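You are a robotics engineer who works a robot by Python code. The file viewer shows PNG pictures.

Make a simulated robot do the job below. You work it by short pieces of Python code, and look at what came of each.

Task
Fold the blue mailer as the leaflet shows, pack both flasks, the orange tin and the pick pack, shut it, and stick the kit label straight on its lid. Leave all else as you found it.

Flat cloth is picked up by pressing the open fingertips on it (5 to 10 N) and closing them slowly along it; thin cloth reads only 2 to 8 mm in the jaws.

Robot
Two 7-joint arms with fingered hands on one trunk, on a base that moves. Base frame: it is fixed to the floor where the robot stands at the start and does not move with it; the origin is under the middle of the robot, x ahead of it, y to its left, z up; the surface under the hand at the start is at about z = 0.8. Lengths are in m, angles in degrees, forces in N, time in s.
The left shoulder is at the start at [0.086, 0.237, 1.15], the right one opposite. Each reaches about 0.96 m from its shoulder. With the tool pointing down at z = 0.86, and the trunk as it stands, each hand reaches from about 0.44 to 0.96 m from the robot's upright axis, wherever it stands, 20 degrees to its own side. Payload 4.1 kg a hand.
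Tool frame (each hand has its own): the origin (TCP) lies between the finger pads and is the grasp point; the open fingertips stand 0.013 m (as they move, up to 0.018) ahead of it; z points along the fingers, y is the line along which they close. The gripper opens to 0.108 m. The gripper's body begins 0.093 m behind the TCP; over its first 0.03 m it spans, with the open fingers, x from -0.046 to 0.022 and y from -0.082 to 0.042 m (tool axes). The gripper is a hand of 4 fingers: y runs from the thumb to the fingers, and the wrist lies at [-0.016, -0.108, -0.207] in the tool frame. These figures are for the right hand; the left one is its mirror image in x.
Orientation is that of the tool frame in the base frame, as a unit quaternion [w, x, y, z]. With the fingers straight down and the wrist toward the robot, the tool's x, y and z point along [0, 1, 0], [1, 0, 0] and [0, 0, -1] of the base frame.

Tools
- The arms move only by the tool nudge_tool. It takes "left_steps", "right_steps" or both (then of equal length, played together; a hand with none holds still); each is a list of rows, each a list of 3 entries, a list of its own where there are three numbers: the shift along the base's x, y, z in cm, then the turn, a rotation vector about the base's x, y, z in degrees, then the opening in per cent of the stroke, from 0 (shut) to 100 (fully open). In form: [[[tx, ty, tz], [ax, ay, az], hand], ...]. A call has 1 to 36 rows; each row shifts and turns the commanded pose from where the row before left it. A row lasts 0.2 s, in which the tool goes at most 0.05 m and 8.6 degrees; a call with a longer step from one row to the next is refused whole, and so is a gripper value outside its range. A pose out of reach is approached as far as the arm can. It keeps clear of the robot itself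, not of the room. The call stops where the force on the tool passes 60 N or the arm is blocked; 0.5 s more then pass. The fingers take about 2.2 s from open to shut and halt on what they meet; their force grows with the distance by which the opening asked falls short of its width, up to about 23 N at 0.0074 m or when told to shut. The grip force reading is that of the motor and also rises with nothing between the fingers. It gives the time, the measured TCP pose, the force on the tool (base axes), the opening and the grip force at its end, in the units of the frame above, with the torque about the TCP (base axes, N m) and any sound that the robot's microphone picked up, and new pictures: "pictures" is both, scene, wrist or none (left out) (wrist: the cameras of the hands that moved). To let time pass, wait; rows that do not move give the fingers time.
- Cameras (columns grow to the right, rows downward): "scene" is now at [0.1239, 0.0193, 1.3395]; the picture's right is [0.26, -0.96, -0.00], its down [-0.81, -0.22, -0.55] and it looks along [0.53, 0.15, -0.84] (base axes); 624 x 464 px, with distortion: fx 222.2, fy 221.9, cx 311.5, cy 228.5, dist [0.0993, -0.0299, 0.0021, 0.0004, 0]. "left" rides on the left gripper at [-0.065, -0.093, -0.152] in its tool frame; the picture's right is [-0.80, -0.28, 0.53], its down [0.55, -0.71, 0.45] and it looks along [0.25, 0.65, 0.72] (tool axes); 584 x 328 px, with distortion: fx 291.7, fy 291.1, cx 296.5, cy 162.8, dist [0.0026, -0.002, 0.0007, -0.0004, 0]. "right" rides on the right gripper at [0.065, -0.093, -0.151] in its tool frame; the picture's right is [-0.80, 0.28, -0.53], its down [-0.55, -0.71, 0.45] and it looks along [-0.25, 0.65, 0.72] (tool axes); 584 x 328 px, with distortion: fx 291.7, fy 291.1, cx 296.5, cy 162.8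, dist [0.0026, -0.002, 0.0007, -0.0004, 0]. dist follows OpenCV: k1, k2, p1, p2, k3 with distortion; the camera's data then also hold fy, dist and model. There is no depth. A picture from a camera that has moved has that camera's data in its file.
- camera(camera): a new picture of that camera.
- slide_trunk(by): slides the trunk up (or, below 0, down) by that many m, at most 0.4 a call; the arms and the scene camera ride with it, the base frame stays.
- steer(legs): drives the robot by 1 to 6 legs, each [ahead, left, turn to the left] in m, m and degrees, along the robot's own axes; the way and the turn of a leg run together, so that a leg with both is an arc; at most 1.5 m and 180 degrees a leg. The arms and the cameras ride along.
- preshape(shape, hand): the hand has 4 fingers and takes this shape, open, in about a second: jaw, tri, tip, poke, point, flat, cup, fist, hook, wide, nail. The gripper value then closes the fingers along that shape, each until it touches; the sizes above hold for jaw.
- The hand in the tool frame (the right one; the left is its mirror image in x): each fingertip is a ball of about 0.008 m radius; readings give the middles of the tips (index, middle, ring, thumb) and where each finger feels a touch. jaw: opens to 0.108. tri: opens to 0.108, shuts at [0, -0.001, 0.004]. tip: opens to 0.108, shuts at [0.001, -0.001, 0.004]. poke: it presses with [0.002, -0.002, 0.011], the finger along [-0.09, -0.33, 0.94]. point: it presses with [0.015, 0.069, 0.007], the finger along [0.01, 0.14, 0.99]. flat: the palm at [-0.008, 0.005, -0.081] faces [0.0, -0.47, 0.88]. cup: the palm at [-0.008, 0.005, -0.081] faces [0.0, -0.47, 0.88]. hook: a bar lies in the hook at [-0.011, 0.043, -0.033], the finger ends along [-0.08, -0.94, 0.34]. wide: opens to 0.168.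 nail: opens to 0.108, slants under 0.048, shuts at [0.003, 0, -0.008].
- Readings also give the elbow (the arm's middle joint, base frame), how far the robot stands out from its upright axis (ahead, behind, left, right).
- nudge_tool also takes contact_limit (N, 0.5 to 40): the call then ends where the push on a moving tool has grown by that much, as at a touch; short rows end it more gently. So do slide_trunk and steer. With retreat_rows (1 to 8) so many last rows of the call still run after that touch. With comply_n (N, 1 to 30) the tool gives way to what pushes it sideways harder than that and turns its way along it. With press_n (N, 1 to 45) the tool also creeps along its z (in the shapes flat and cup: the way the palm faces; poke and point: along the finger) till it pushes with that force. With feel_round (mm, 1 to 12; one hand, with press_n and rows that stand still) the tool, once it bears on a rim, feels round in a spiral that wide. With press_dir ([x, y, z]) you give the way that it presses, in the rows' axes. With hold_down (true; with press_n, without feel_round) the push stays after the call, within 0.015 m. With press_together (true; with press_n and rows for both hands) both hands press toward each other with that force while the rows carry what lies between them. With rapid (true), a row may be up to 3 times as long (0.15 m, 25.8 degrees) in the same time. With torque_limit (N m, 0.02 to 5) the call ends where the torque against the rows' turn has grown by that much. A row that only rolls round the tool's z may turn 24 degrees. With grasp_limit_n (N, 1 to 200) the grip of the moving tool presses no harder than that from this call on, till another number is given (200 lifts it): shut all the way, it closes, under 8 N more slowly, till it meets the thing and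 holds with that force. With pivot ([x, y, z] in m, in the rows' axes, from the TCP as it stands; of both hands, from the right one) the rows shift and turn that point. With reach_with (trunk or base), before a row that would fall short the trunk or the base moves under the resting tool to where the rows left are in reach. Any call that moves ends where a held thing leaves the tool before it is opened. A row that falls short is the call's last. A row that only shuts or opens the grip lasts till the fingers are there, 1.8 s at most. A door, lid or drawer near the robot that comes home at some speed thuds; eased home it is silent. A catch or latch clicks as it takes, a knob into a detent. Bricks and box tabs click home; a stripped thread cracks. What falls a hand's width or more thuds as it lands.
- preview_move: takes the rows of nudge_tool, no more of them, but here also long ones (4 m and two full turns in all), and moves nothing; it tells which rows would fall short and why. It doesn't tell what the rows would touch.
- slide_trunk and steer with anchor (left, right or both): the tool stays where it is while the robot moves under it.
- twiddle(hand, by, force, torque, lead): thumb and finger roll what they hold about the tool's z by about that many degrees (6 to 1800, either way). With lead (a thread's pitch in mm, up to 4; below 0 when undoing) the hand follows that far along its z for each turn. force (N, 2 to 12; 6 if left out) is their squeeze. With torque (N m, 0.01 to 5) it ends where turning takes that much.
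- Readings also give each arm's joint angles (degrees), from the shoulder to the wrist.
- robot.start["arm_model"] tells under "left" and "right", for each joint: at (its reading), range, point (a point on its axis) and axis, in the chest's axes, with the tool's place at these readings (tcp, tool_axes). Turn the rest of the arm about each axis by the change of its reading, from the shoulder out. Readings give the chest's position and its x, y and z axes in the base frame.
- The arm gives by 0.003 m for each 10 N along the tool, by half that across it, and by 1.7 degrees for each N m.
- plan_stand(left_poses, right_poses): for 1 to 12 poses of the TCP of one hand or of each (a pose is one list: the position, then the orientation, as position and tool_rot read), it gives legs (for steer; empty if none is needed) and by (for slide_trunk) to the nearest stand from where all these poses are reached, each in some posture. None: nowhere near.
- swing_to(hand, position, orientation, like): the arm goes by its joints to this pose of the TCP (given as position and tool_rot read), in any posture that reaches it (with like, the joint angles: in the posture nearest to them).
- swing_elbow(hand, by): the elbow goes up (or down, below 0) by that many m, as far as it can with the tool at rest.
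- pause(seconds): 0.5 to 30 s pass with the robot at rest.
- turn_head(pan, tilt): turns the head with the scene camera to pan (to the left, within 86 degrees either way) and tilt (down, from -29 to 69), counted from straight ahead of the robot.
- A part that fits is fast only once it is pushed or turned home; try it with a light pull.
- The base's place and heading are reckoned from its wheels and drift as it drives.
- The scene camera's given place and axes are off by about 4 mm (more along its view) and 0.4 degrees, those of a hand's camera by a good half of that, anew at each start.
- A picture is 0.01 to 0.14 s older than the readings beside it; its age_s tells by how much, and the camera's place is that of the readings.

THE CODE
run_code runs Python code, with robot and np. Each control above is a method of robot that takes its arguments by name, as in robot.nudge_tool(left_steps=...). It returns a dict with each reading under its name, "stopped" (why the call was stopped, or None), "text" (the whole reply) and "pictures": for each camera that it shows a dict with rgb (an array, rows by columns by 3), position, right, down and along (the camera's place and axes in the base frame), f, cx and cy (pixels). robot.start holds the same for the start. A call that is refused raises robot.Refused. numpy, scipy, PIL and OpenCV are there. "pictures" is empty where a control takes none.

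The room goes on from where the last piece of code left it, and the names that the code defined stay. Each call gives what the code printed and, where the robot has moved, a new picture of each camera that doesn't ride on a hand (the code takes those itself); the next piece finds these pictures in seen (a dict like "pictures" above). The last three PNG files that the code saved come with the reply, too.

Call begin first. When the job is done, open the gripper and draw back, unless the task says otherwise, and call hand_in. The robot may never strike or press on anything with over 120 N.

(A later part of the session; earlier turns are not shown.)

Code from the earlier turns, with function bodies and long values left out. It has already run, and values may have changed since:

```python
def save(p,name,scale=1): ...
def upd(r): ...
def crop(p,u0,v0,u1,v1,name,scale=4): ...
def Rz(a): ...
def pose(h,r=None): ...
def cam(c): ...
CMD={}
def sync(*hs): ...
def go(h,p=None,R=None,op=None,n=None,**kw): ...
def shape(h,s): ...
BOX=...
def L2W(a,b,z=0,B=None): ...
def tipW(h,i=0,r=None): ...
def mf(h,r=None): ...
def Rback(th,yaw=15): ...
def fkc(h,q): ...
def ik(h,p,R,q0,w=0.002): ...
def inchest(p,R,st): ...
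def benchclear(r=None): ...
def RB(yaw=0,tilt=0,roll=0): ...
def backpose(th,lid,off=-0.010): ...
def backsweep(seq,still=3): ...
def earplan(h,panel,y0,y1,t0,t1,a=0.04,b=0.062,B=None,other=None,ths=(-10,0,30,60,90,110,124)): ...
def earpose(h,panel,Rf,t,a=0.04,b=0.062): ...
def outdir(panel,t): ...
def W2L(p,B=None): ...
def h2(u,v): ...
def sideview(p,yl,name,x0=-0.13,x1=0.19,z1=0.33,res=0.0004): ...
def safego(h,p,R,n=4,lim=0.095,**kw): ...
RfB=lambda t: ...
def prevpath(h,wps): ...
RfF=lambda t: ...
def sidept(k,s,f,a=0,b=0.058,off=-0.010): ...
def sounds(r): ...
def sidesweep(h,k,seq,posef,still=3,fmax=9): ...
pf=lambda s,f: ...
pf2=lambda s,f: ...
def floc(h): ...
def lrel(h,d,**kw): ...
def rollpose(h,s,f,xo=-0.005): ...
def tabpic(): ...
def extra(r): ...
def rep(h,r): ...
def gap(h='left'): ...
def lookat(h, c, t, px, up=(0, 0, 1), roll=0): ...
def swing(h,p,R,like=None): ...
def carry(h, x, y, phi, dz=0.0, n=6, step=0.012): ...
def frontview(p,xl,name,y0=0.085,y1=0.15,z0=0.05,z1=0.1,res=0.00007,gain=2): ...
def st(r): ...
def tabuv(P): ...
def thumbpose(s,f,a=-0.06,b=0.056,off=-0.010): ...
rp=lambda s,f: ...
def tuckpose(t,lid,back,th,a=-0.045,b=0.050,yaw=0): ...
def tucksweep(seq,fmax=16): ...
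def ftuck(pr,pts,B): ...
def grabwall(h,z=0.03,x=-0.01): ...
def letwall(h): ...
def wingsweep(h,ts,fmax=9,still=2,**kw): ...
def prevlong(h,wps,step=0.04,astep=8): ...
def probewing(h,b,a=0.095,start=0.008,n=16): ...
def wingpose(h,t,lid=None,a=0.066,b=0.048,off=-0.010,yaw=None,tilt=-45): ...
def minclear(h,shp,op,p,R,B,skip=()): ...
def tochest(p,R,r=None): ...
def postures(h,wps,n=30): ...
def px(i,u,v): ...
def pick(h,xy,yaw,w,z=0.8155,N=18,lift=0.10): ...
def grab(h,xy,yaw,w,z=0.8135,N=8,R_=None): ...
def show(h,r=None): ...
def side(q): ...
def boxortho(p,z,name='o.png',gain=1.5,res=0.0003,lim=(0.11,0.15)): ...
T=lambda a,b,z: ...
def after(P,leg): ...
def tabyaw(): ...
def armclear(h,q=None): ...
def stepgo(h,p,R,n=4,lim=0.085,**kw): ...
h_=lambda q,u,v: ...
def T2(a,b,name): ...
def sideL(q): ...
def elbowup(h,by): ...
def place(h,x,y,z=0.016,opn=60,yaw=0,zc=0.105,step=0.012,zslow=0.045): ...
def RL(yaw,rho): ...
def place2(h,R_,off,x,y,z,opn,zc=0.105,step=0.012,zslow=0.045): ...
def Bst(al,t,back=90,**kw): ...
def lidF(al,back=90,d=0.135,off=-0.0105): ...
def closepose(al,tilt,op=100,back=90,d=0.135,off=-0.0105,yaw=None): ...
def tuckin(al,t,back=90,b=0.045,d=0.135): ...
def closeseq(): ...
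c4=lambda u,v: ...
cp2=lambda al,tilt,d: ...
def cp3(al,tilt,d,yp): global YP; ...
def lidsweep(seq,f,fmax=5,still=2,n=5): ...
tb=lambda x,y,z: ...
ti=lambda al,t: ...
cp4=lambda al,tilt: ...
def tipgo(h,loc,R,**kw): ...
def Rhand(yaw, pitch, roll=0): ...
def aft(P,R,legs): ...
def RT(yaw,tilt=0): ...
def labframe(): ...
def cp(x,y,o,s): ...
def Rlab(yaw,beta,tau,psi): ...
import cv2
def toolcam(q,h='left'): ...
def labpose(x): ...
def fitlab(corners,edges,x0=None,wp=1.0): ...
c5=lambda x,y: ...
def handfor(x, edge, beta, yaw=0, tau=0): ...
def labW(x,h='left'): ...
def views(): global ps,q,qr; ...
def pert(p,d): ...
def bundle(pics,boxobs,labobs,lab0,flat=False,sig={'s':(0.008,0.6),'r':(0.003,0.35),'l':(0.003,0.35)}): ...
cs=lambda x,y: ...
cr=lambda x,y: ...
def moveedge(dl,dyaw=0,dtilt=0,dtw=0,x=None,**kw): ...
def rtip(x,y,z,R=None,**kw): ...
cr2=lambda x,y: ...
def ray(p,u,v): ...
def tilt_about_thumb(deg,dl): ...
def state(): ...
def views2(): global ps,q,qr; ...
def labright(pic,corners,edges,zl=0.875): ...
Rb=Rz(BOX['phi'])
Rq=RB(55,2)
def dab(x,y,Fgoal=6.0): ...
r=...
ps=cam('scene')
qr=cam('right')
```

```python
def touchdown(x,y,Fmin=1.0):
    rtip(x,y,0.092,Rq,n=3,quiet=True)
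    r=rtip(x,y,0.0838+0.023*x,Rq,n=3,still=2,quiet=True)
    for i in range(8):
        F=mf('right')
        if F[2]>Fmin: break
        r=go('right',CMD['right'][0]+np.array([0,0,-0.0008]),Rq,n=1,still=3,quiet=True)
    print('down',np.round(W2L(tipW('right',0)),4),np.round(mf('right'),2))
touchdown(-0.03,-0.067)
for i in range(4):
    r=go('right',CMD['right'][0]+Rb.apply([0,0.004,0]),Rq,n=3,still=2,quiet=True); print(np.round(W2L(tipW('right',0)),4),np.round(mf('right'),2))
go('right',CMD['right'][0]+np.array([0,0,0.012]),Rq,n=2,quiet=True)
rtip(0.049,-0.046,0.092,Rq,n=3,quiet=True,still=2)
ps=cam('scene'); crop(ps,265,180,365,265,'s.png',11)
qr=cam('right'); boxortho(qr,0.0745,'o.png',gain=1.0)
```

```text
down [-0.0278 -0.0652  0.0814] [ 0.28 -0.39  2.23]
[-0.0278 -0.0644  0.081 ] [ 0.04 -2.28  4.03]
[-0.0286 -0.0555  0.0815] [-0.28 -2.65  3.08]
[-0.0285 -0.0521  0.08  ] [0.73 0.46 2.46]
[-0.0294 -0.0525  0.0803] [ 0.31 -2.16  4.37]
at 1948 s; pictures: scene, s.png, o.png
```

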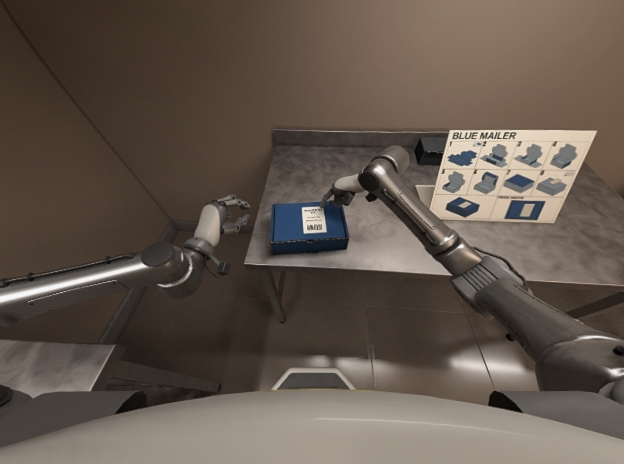

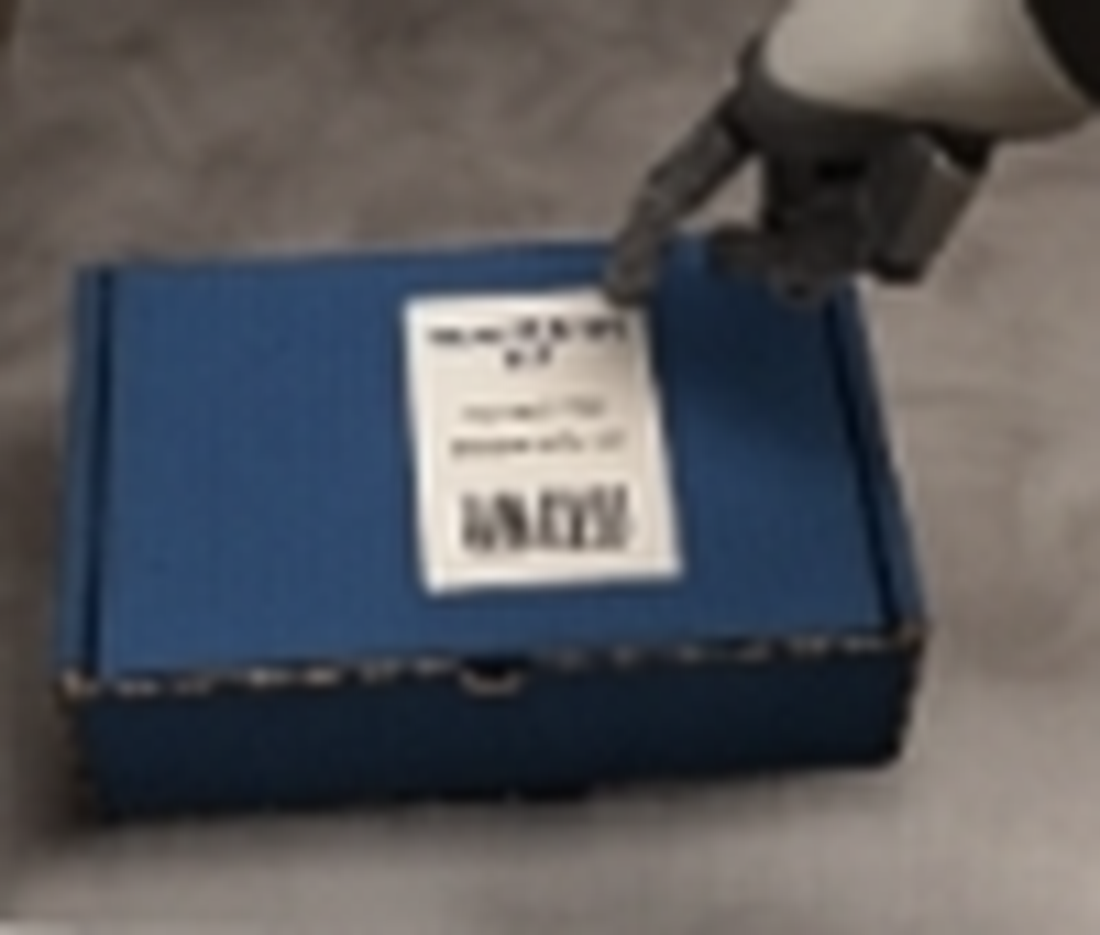

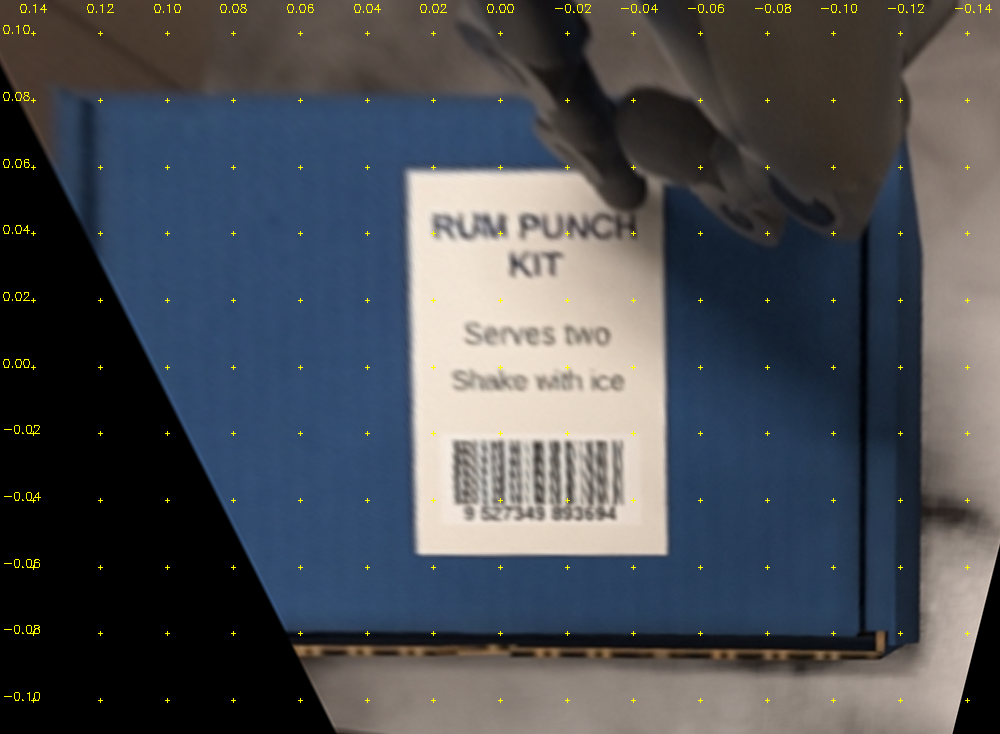

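```python
c_=L2W(0,0.0068); BOX['x'],BOX['y']=c_[0],c_[1]; BOX['phi']-=0.5; Rb=Rz(BOX['phi'])
for y in (0.010,-0.002,-0.014,-0.026,-0.038,-0.050):
    touchdown(0.052,y,Fmin=1.0)
    r=go('right',CMD['right'][0]+Rb.apply([-0.099,0,-0.0025]),Rq,n=14,quiet=True,press_n=3,press_dir=[0,0,-1])
    print(y,np.round(W2L(tipW('right',0)),4),r['right_contact_force'],r['stopped'],r.get('sound'))
    sync('right'); go('right',CMD['right'][0]+np.array([0,0,0.016]),Rq,n=2,quiet=True)
rtip(0.049,-0.09,0.14,Rq,n=4,quiet=True,still=2)
ps=cam('scene'); crop(ps,255,180,365,265,'s.png',10)
qr=cam('right'); boxortho(qr,0.0745,'o.png',gain=1.0)
```

```text
down [0.0534 0.0134 0.0838] [ 0.22 -0.02  1.07]
0.01 [-0.0456  0.011   0.0812] [0.8, -0.3, 3.2] None None
down [ 0.0542 -0.003   0.0846] [-0.05 -0.1   1.15]
-0.002 [-0.0447 -0.0026  0.0803] [0.9, 0.5, 2.4] None None
down [ 0.052  -0.0134  0.0839] [-0.08 -0.54  1.7 ]
-0.014 [-0.0471 -0.0149  0.0801] [0.5, 1.0, 3.8] None None
down [ 0.0522 -0.025   0.0841] [-0.   -0.32  2.06]
-0.026 [-0.0462 -0.0255  0.0808] [1.5, 0.2, 3.6] None None
down [ 0.0523 -0.0371  0.083 ] [-0.06 -0.59  1.97]
-0.038 [-0.0484 -0.0377  0.0816] [0.7, 0.0, 2.8] None None
down [ 0.053  -0.0521  0.0832] [-0.07 -0.08  1.43]
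-0.05 [-0.0443 -0.0499  0.0807] [2.0, -0.6, 4.1] None None
at 2000 s; pictures: scene, s.png, o.png
```

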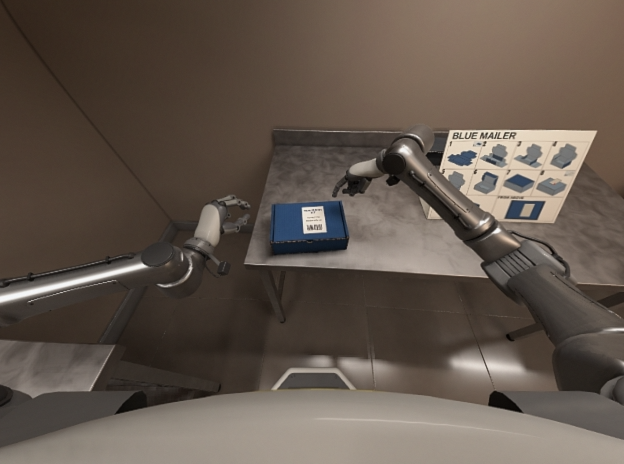

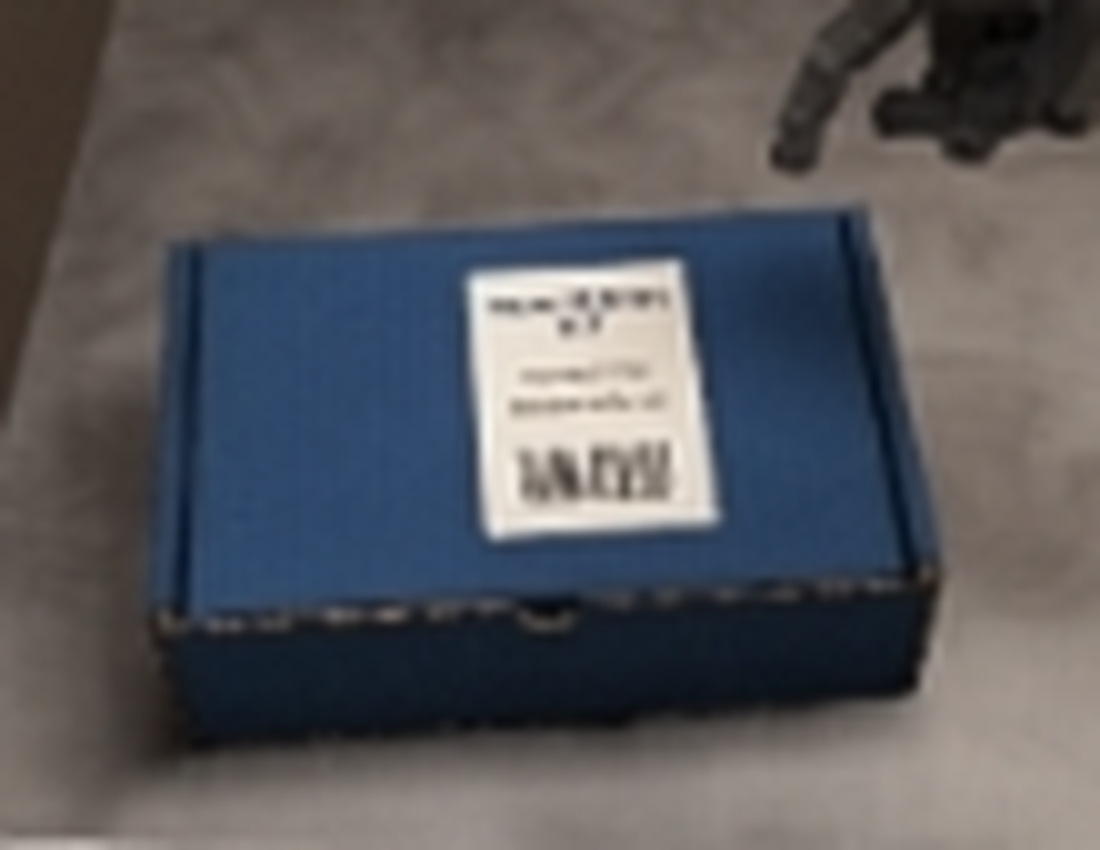

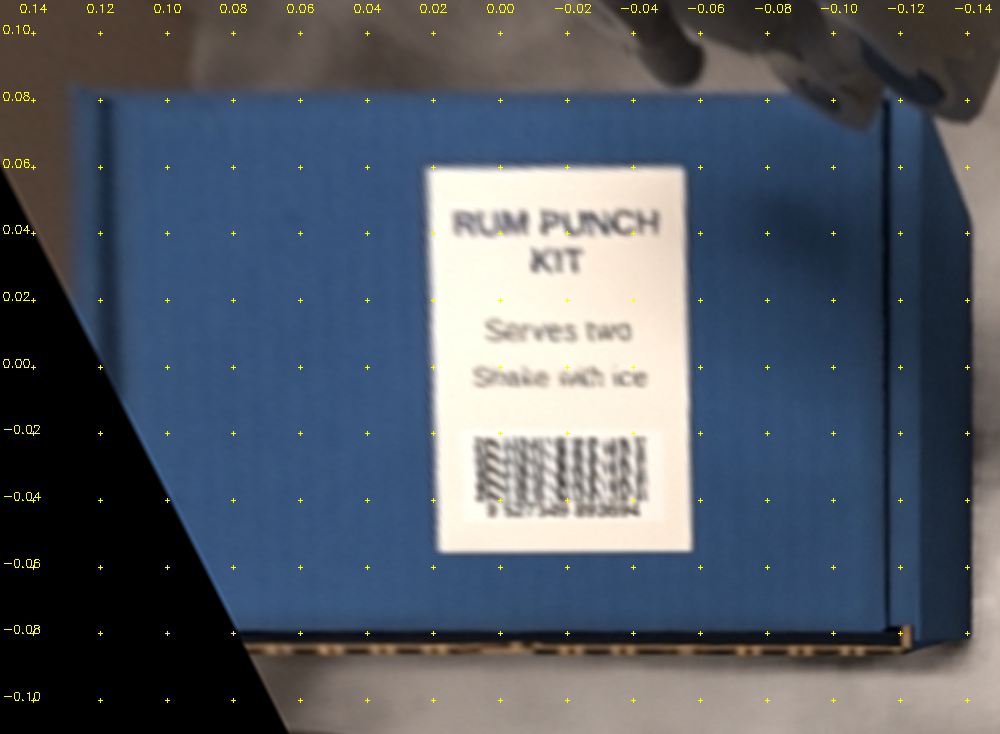

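```python
r=stepgo('right',np.array([0.56,-0.24,1.03]),RB(50,-5),n=2)
r=shape('right','jaw'); r=go('right',op=100,quiet=True)
r=stepgo('left',CMD['left'][0]+np.array([0.0,0.06,0.07]),CMD['left'][1],n=2)
r=shape('left','jaw'); r=go('left',op=100,quiet=True)
qa=cam('right')
r=robot.pause(seconds=30); upd(r); print(r.get('sound'))
show('left'); show('right'); print(np.round(pose('left')[0],3),np.round(pose('right')[0],3))
qr=cam('right'); save(qr,'r.png',2)
print('picture change over 30 s',np.abs(cv2.GaussianBlur(qa['rgb'].astype(float),(7,7),2)-cv2.GaussianBlur(qr['rgb'].astype(float),(7,7),2))[:,:260].max())
ps=cam('scene'); save(ps,'s.png',2)
ql=cam('left'); save(ql,'l.png',2)
```

```text
{'box': 0.374, 'leaf': 0.351, 'wall': 0.646, 'low': 0.252} [25.4, 49.2, -10.9, 127.8, 71.2, -82.5, -2.5]
{'box': 0.312, 'leaf': 0.866, 'wall': 0.79, 'low': 0.282} [25.5, 83.7, -49.1, 141.2, 147.1, 49.0, -52.5]
None
t2037.5 z1.0505 op 0.1054 gf 0.1 F [-0.1  0.  -0. ] touch None tips [(60.7, 3.9), (62.5, 4.6), (61.8, 0.1), (-60.6, 2.2)]  
t2037.5 z1.0322 op 0.1066 gf 0.1 F [0.  0.1 0. ] touch None tips [(60.7, 3.7), (60.9, 4.2), (61.8, 1.1), (-61.5, 2.0)]  
[0.56  0.254 1.05 ] [ 0.56  -0.242  1.032]
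picture change over 30 s 5.710865248538852
at 2038 s; pictures: scene, r.png, s.png, l.png
```

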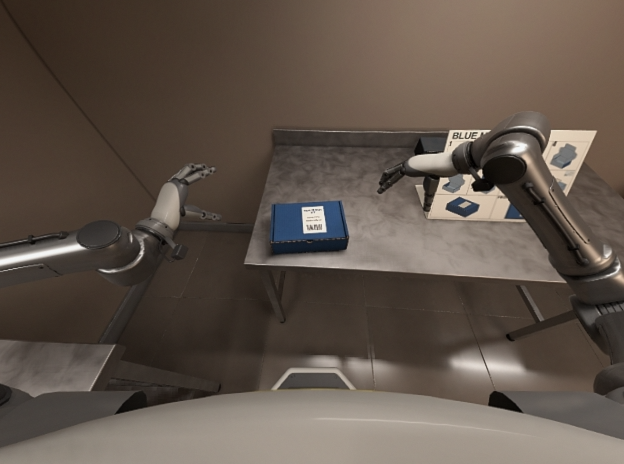

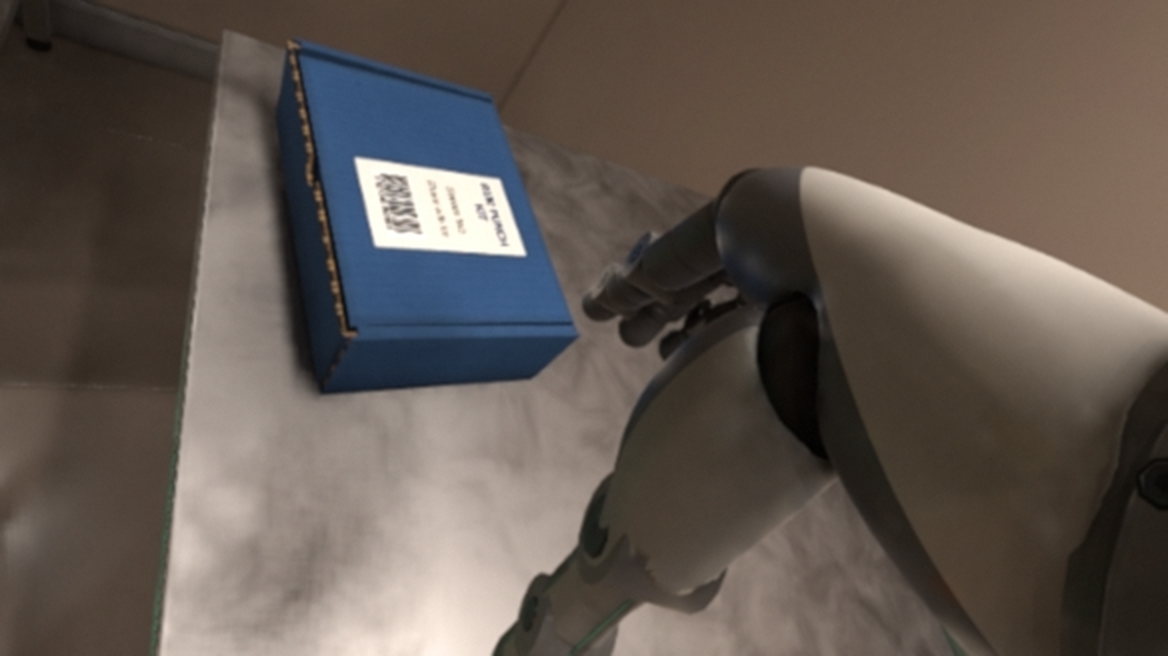

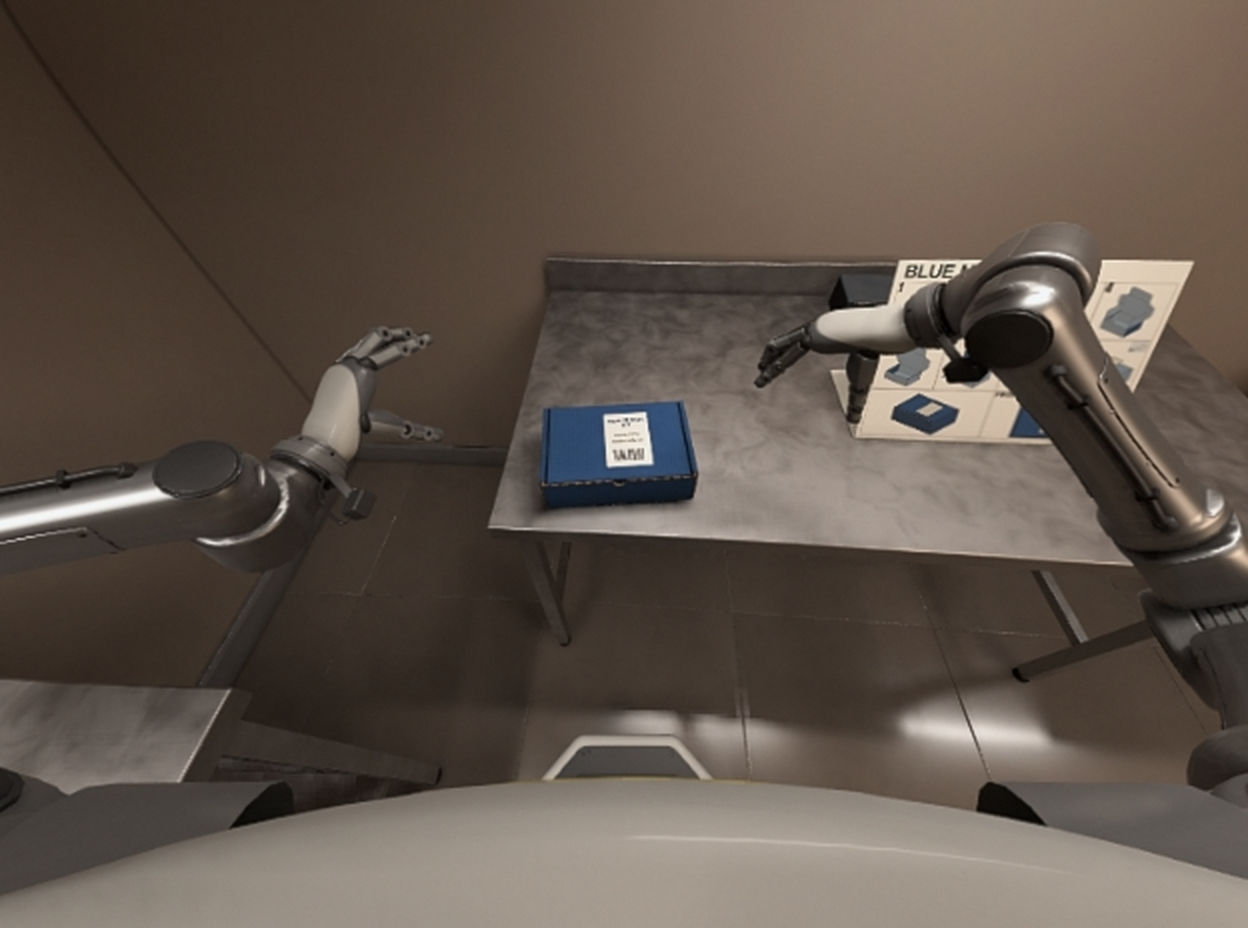

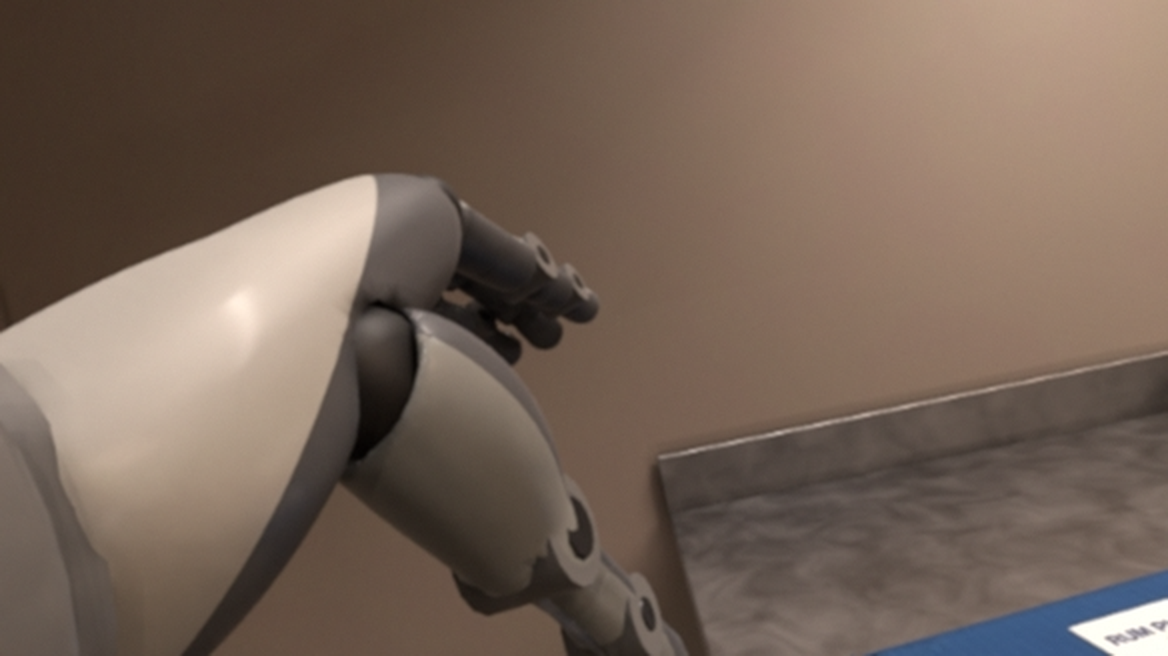

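```python
crop(qr,130,10,300,205,'a.png',6)
```

```text
at 2038 s; pictures: a.png
```

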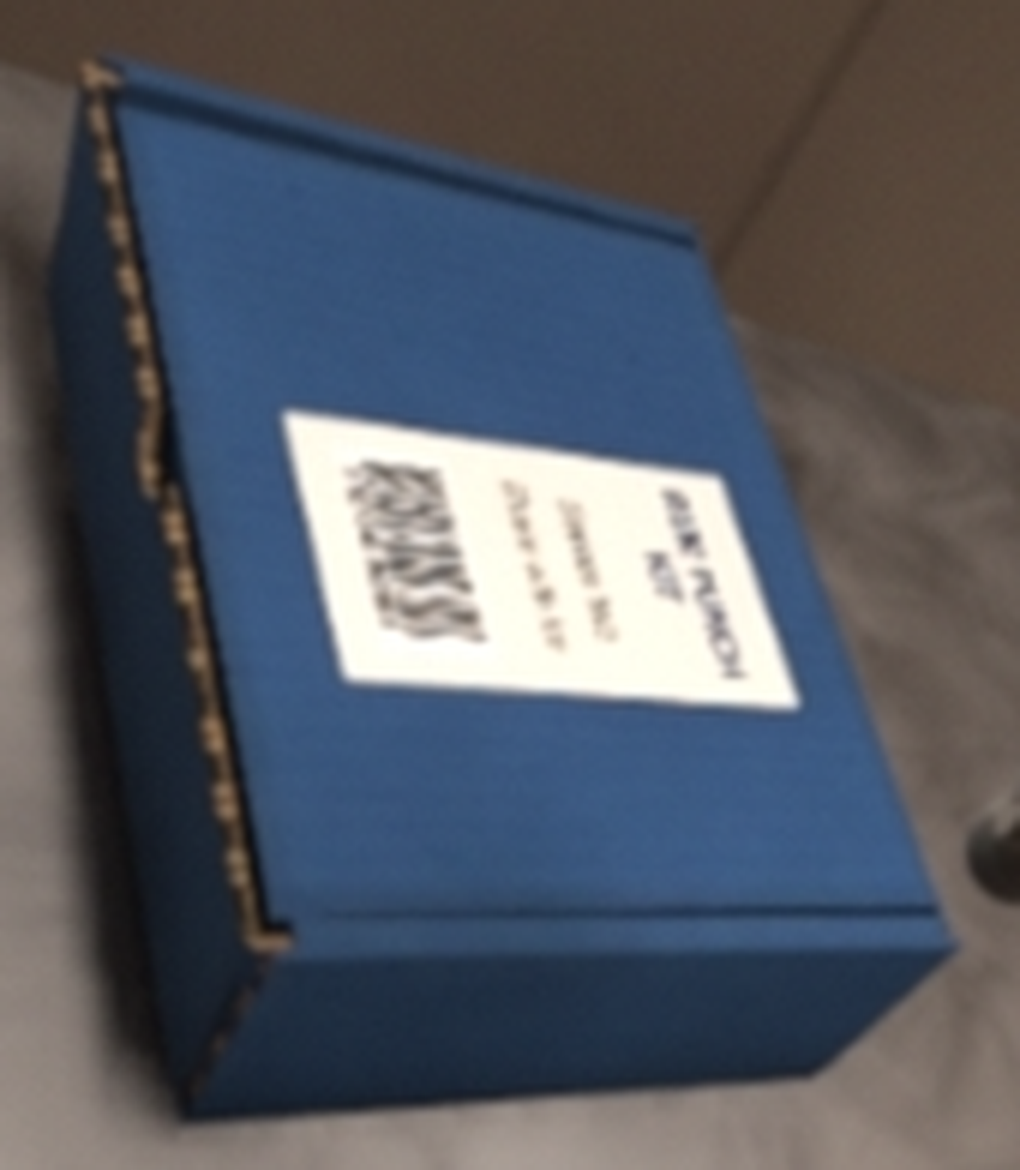

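```python
lidpx=np.float32([[118,108],[700,250],[940,908],[272,916]])   # FL, BL, BR, FR of the lid panel
lidm=np.float32([[-0.0805,0.1155],[0.0805,0.1155],[0.0805,-0.1155],[-0.0805,-0.1155]])
Hh=cv2.getPerspectiveTransform(lidpx,lidm)
lp=cv2.perspectiveTransform(np.float32([[[282,408],[720,477],[802,709],[344,681]]]),Hh)[0]
print(np.round(lp,4),'centre',np.round(lp.mean(0),4))
a1=(lp[1]+lp[2]-lp[0]-lp[3]); a2=(lp[0]+lp[1]-lp[2]-lp[3])
print('angle by long edges %.2f, by short edges %.2f'%(np.degrees(np.arctan2(a1[1],a1[0])),np.degrees(np.arctan2(-a2[0],a2[1]))))
```

```text
[[-0.0565  0.0219]
 [ 0.0593  0.0219]
 [ 0.0598 -0.0559]
 [-0.0562 -0.0569]] centre [ 0.0016 -0.0173]
angle by long edges 0.23, by short edges 0.28
at 2038 s; pictures: none, as the robot has not moved
```

Request:
hand_in()

```text
Handed in.
```

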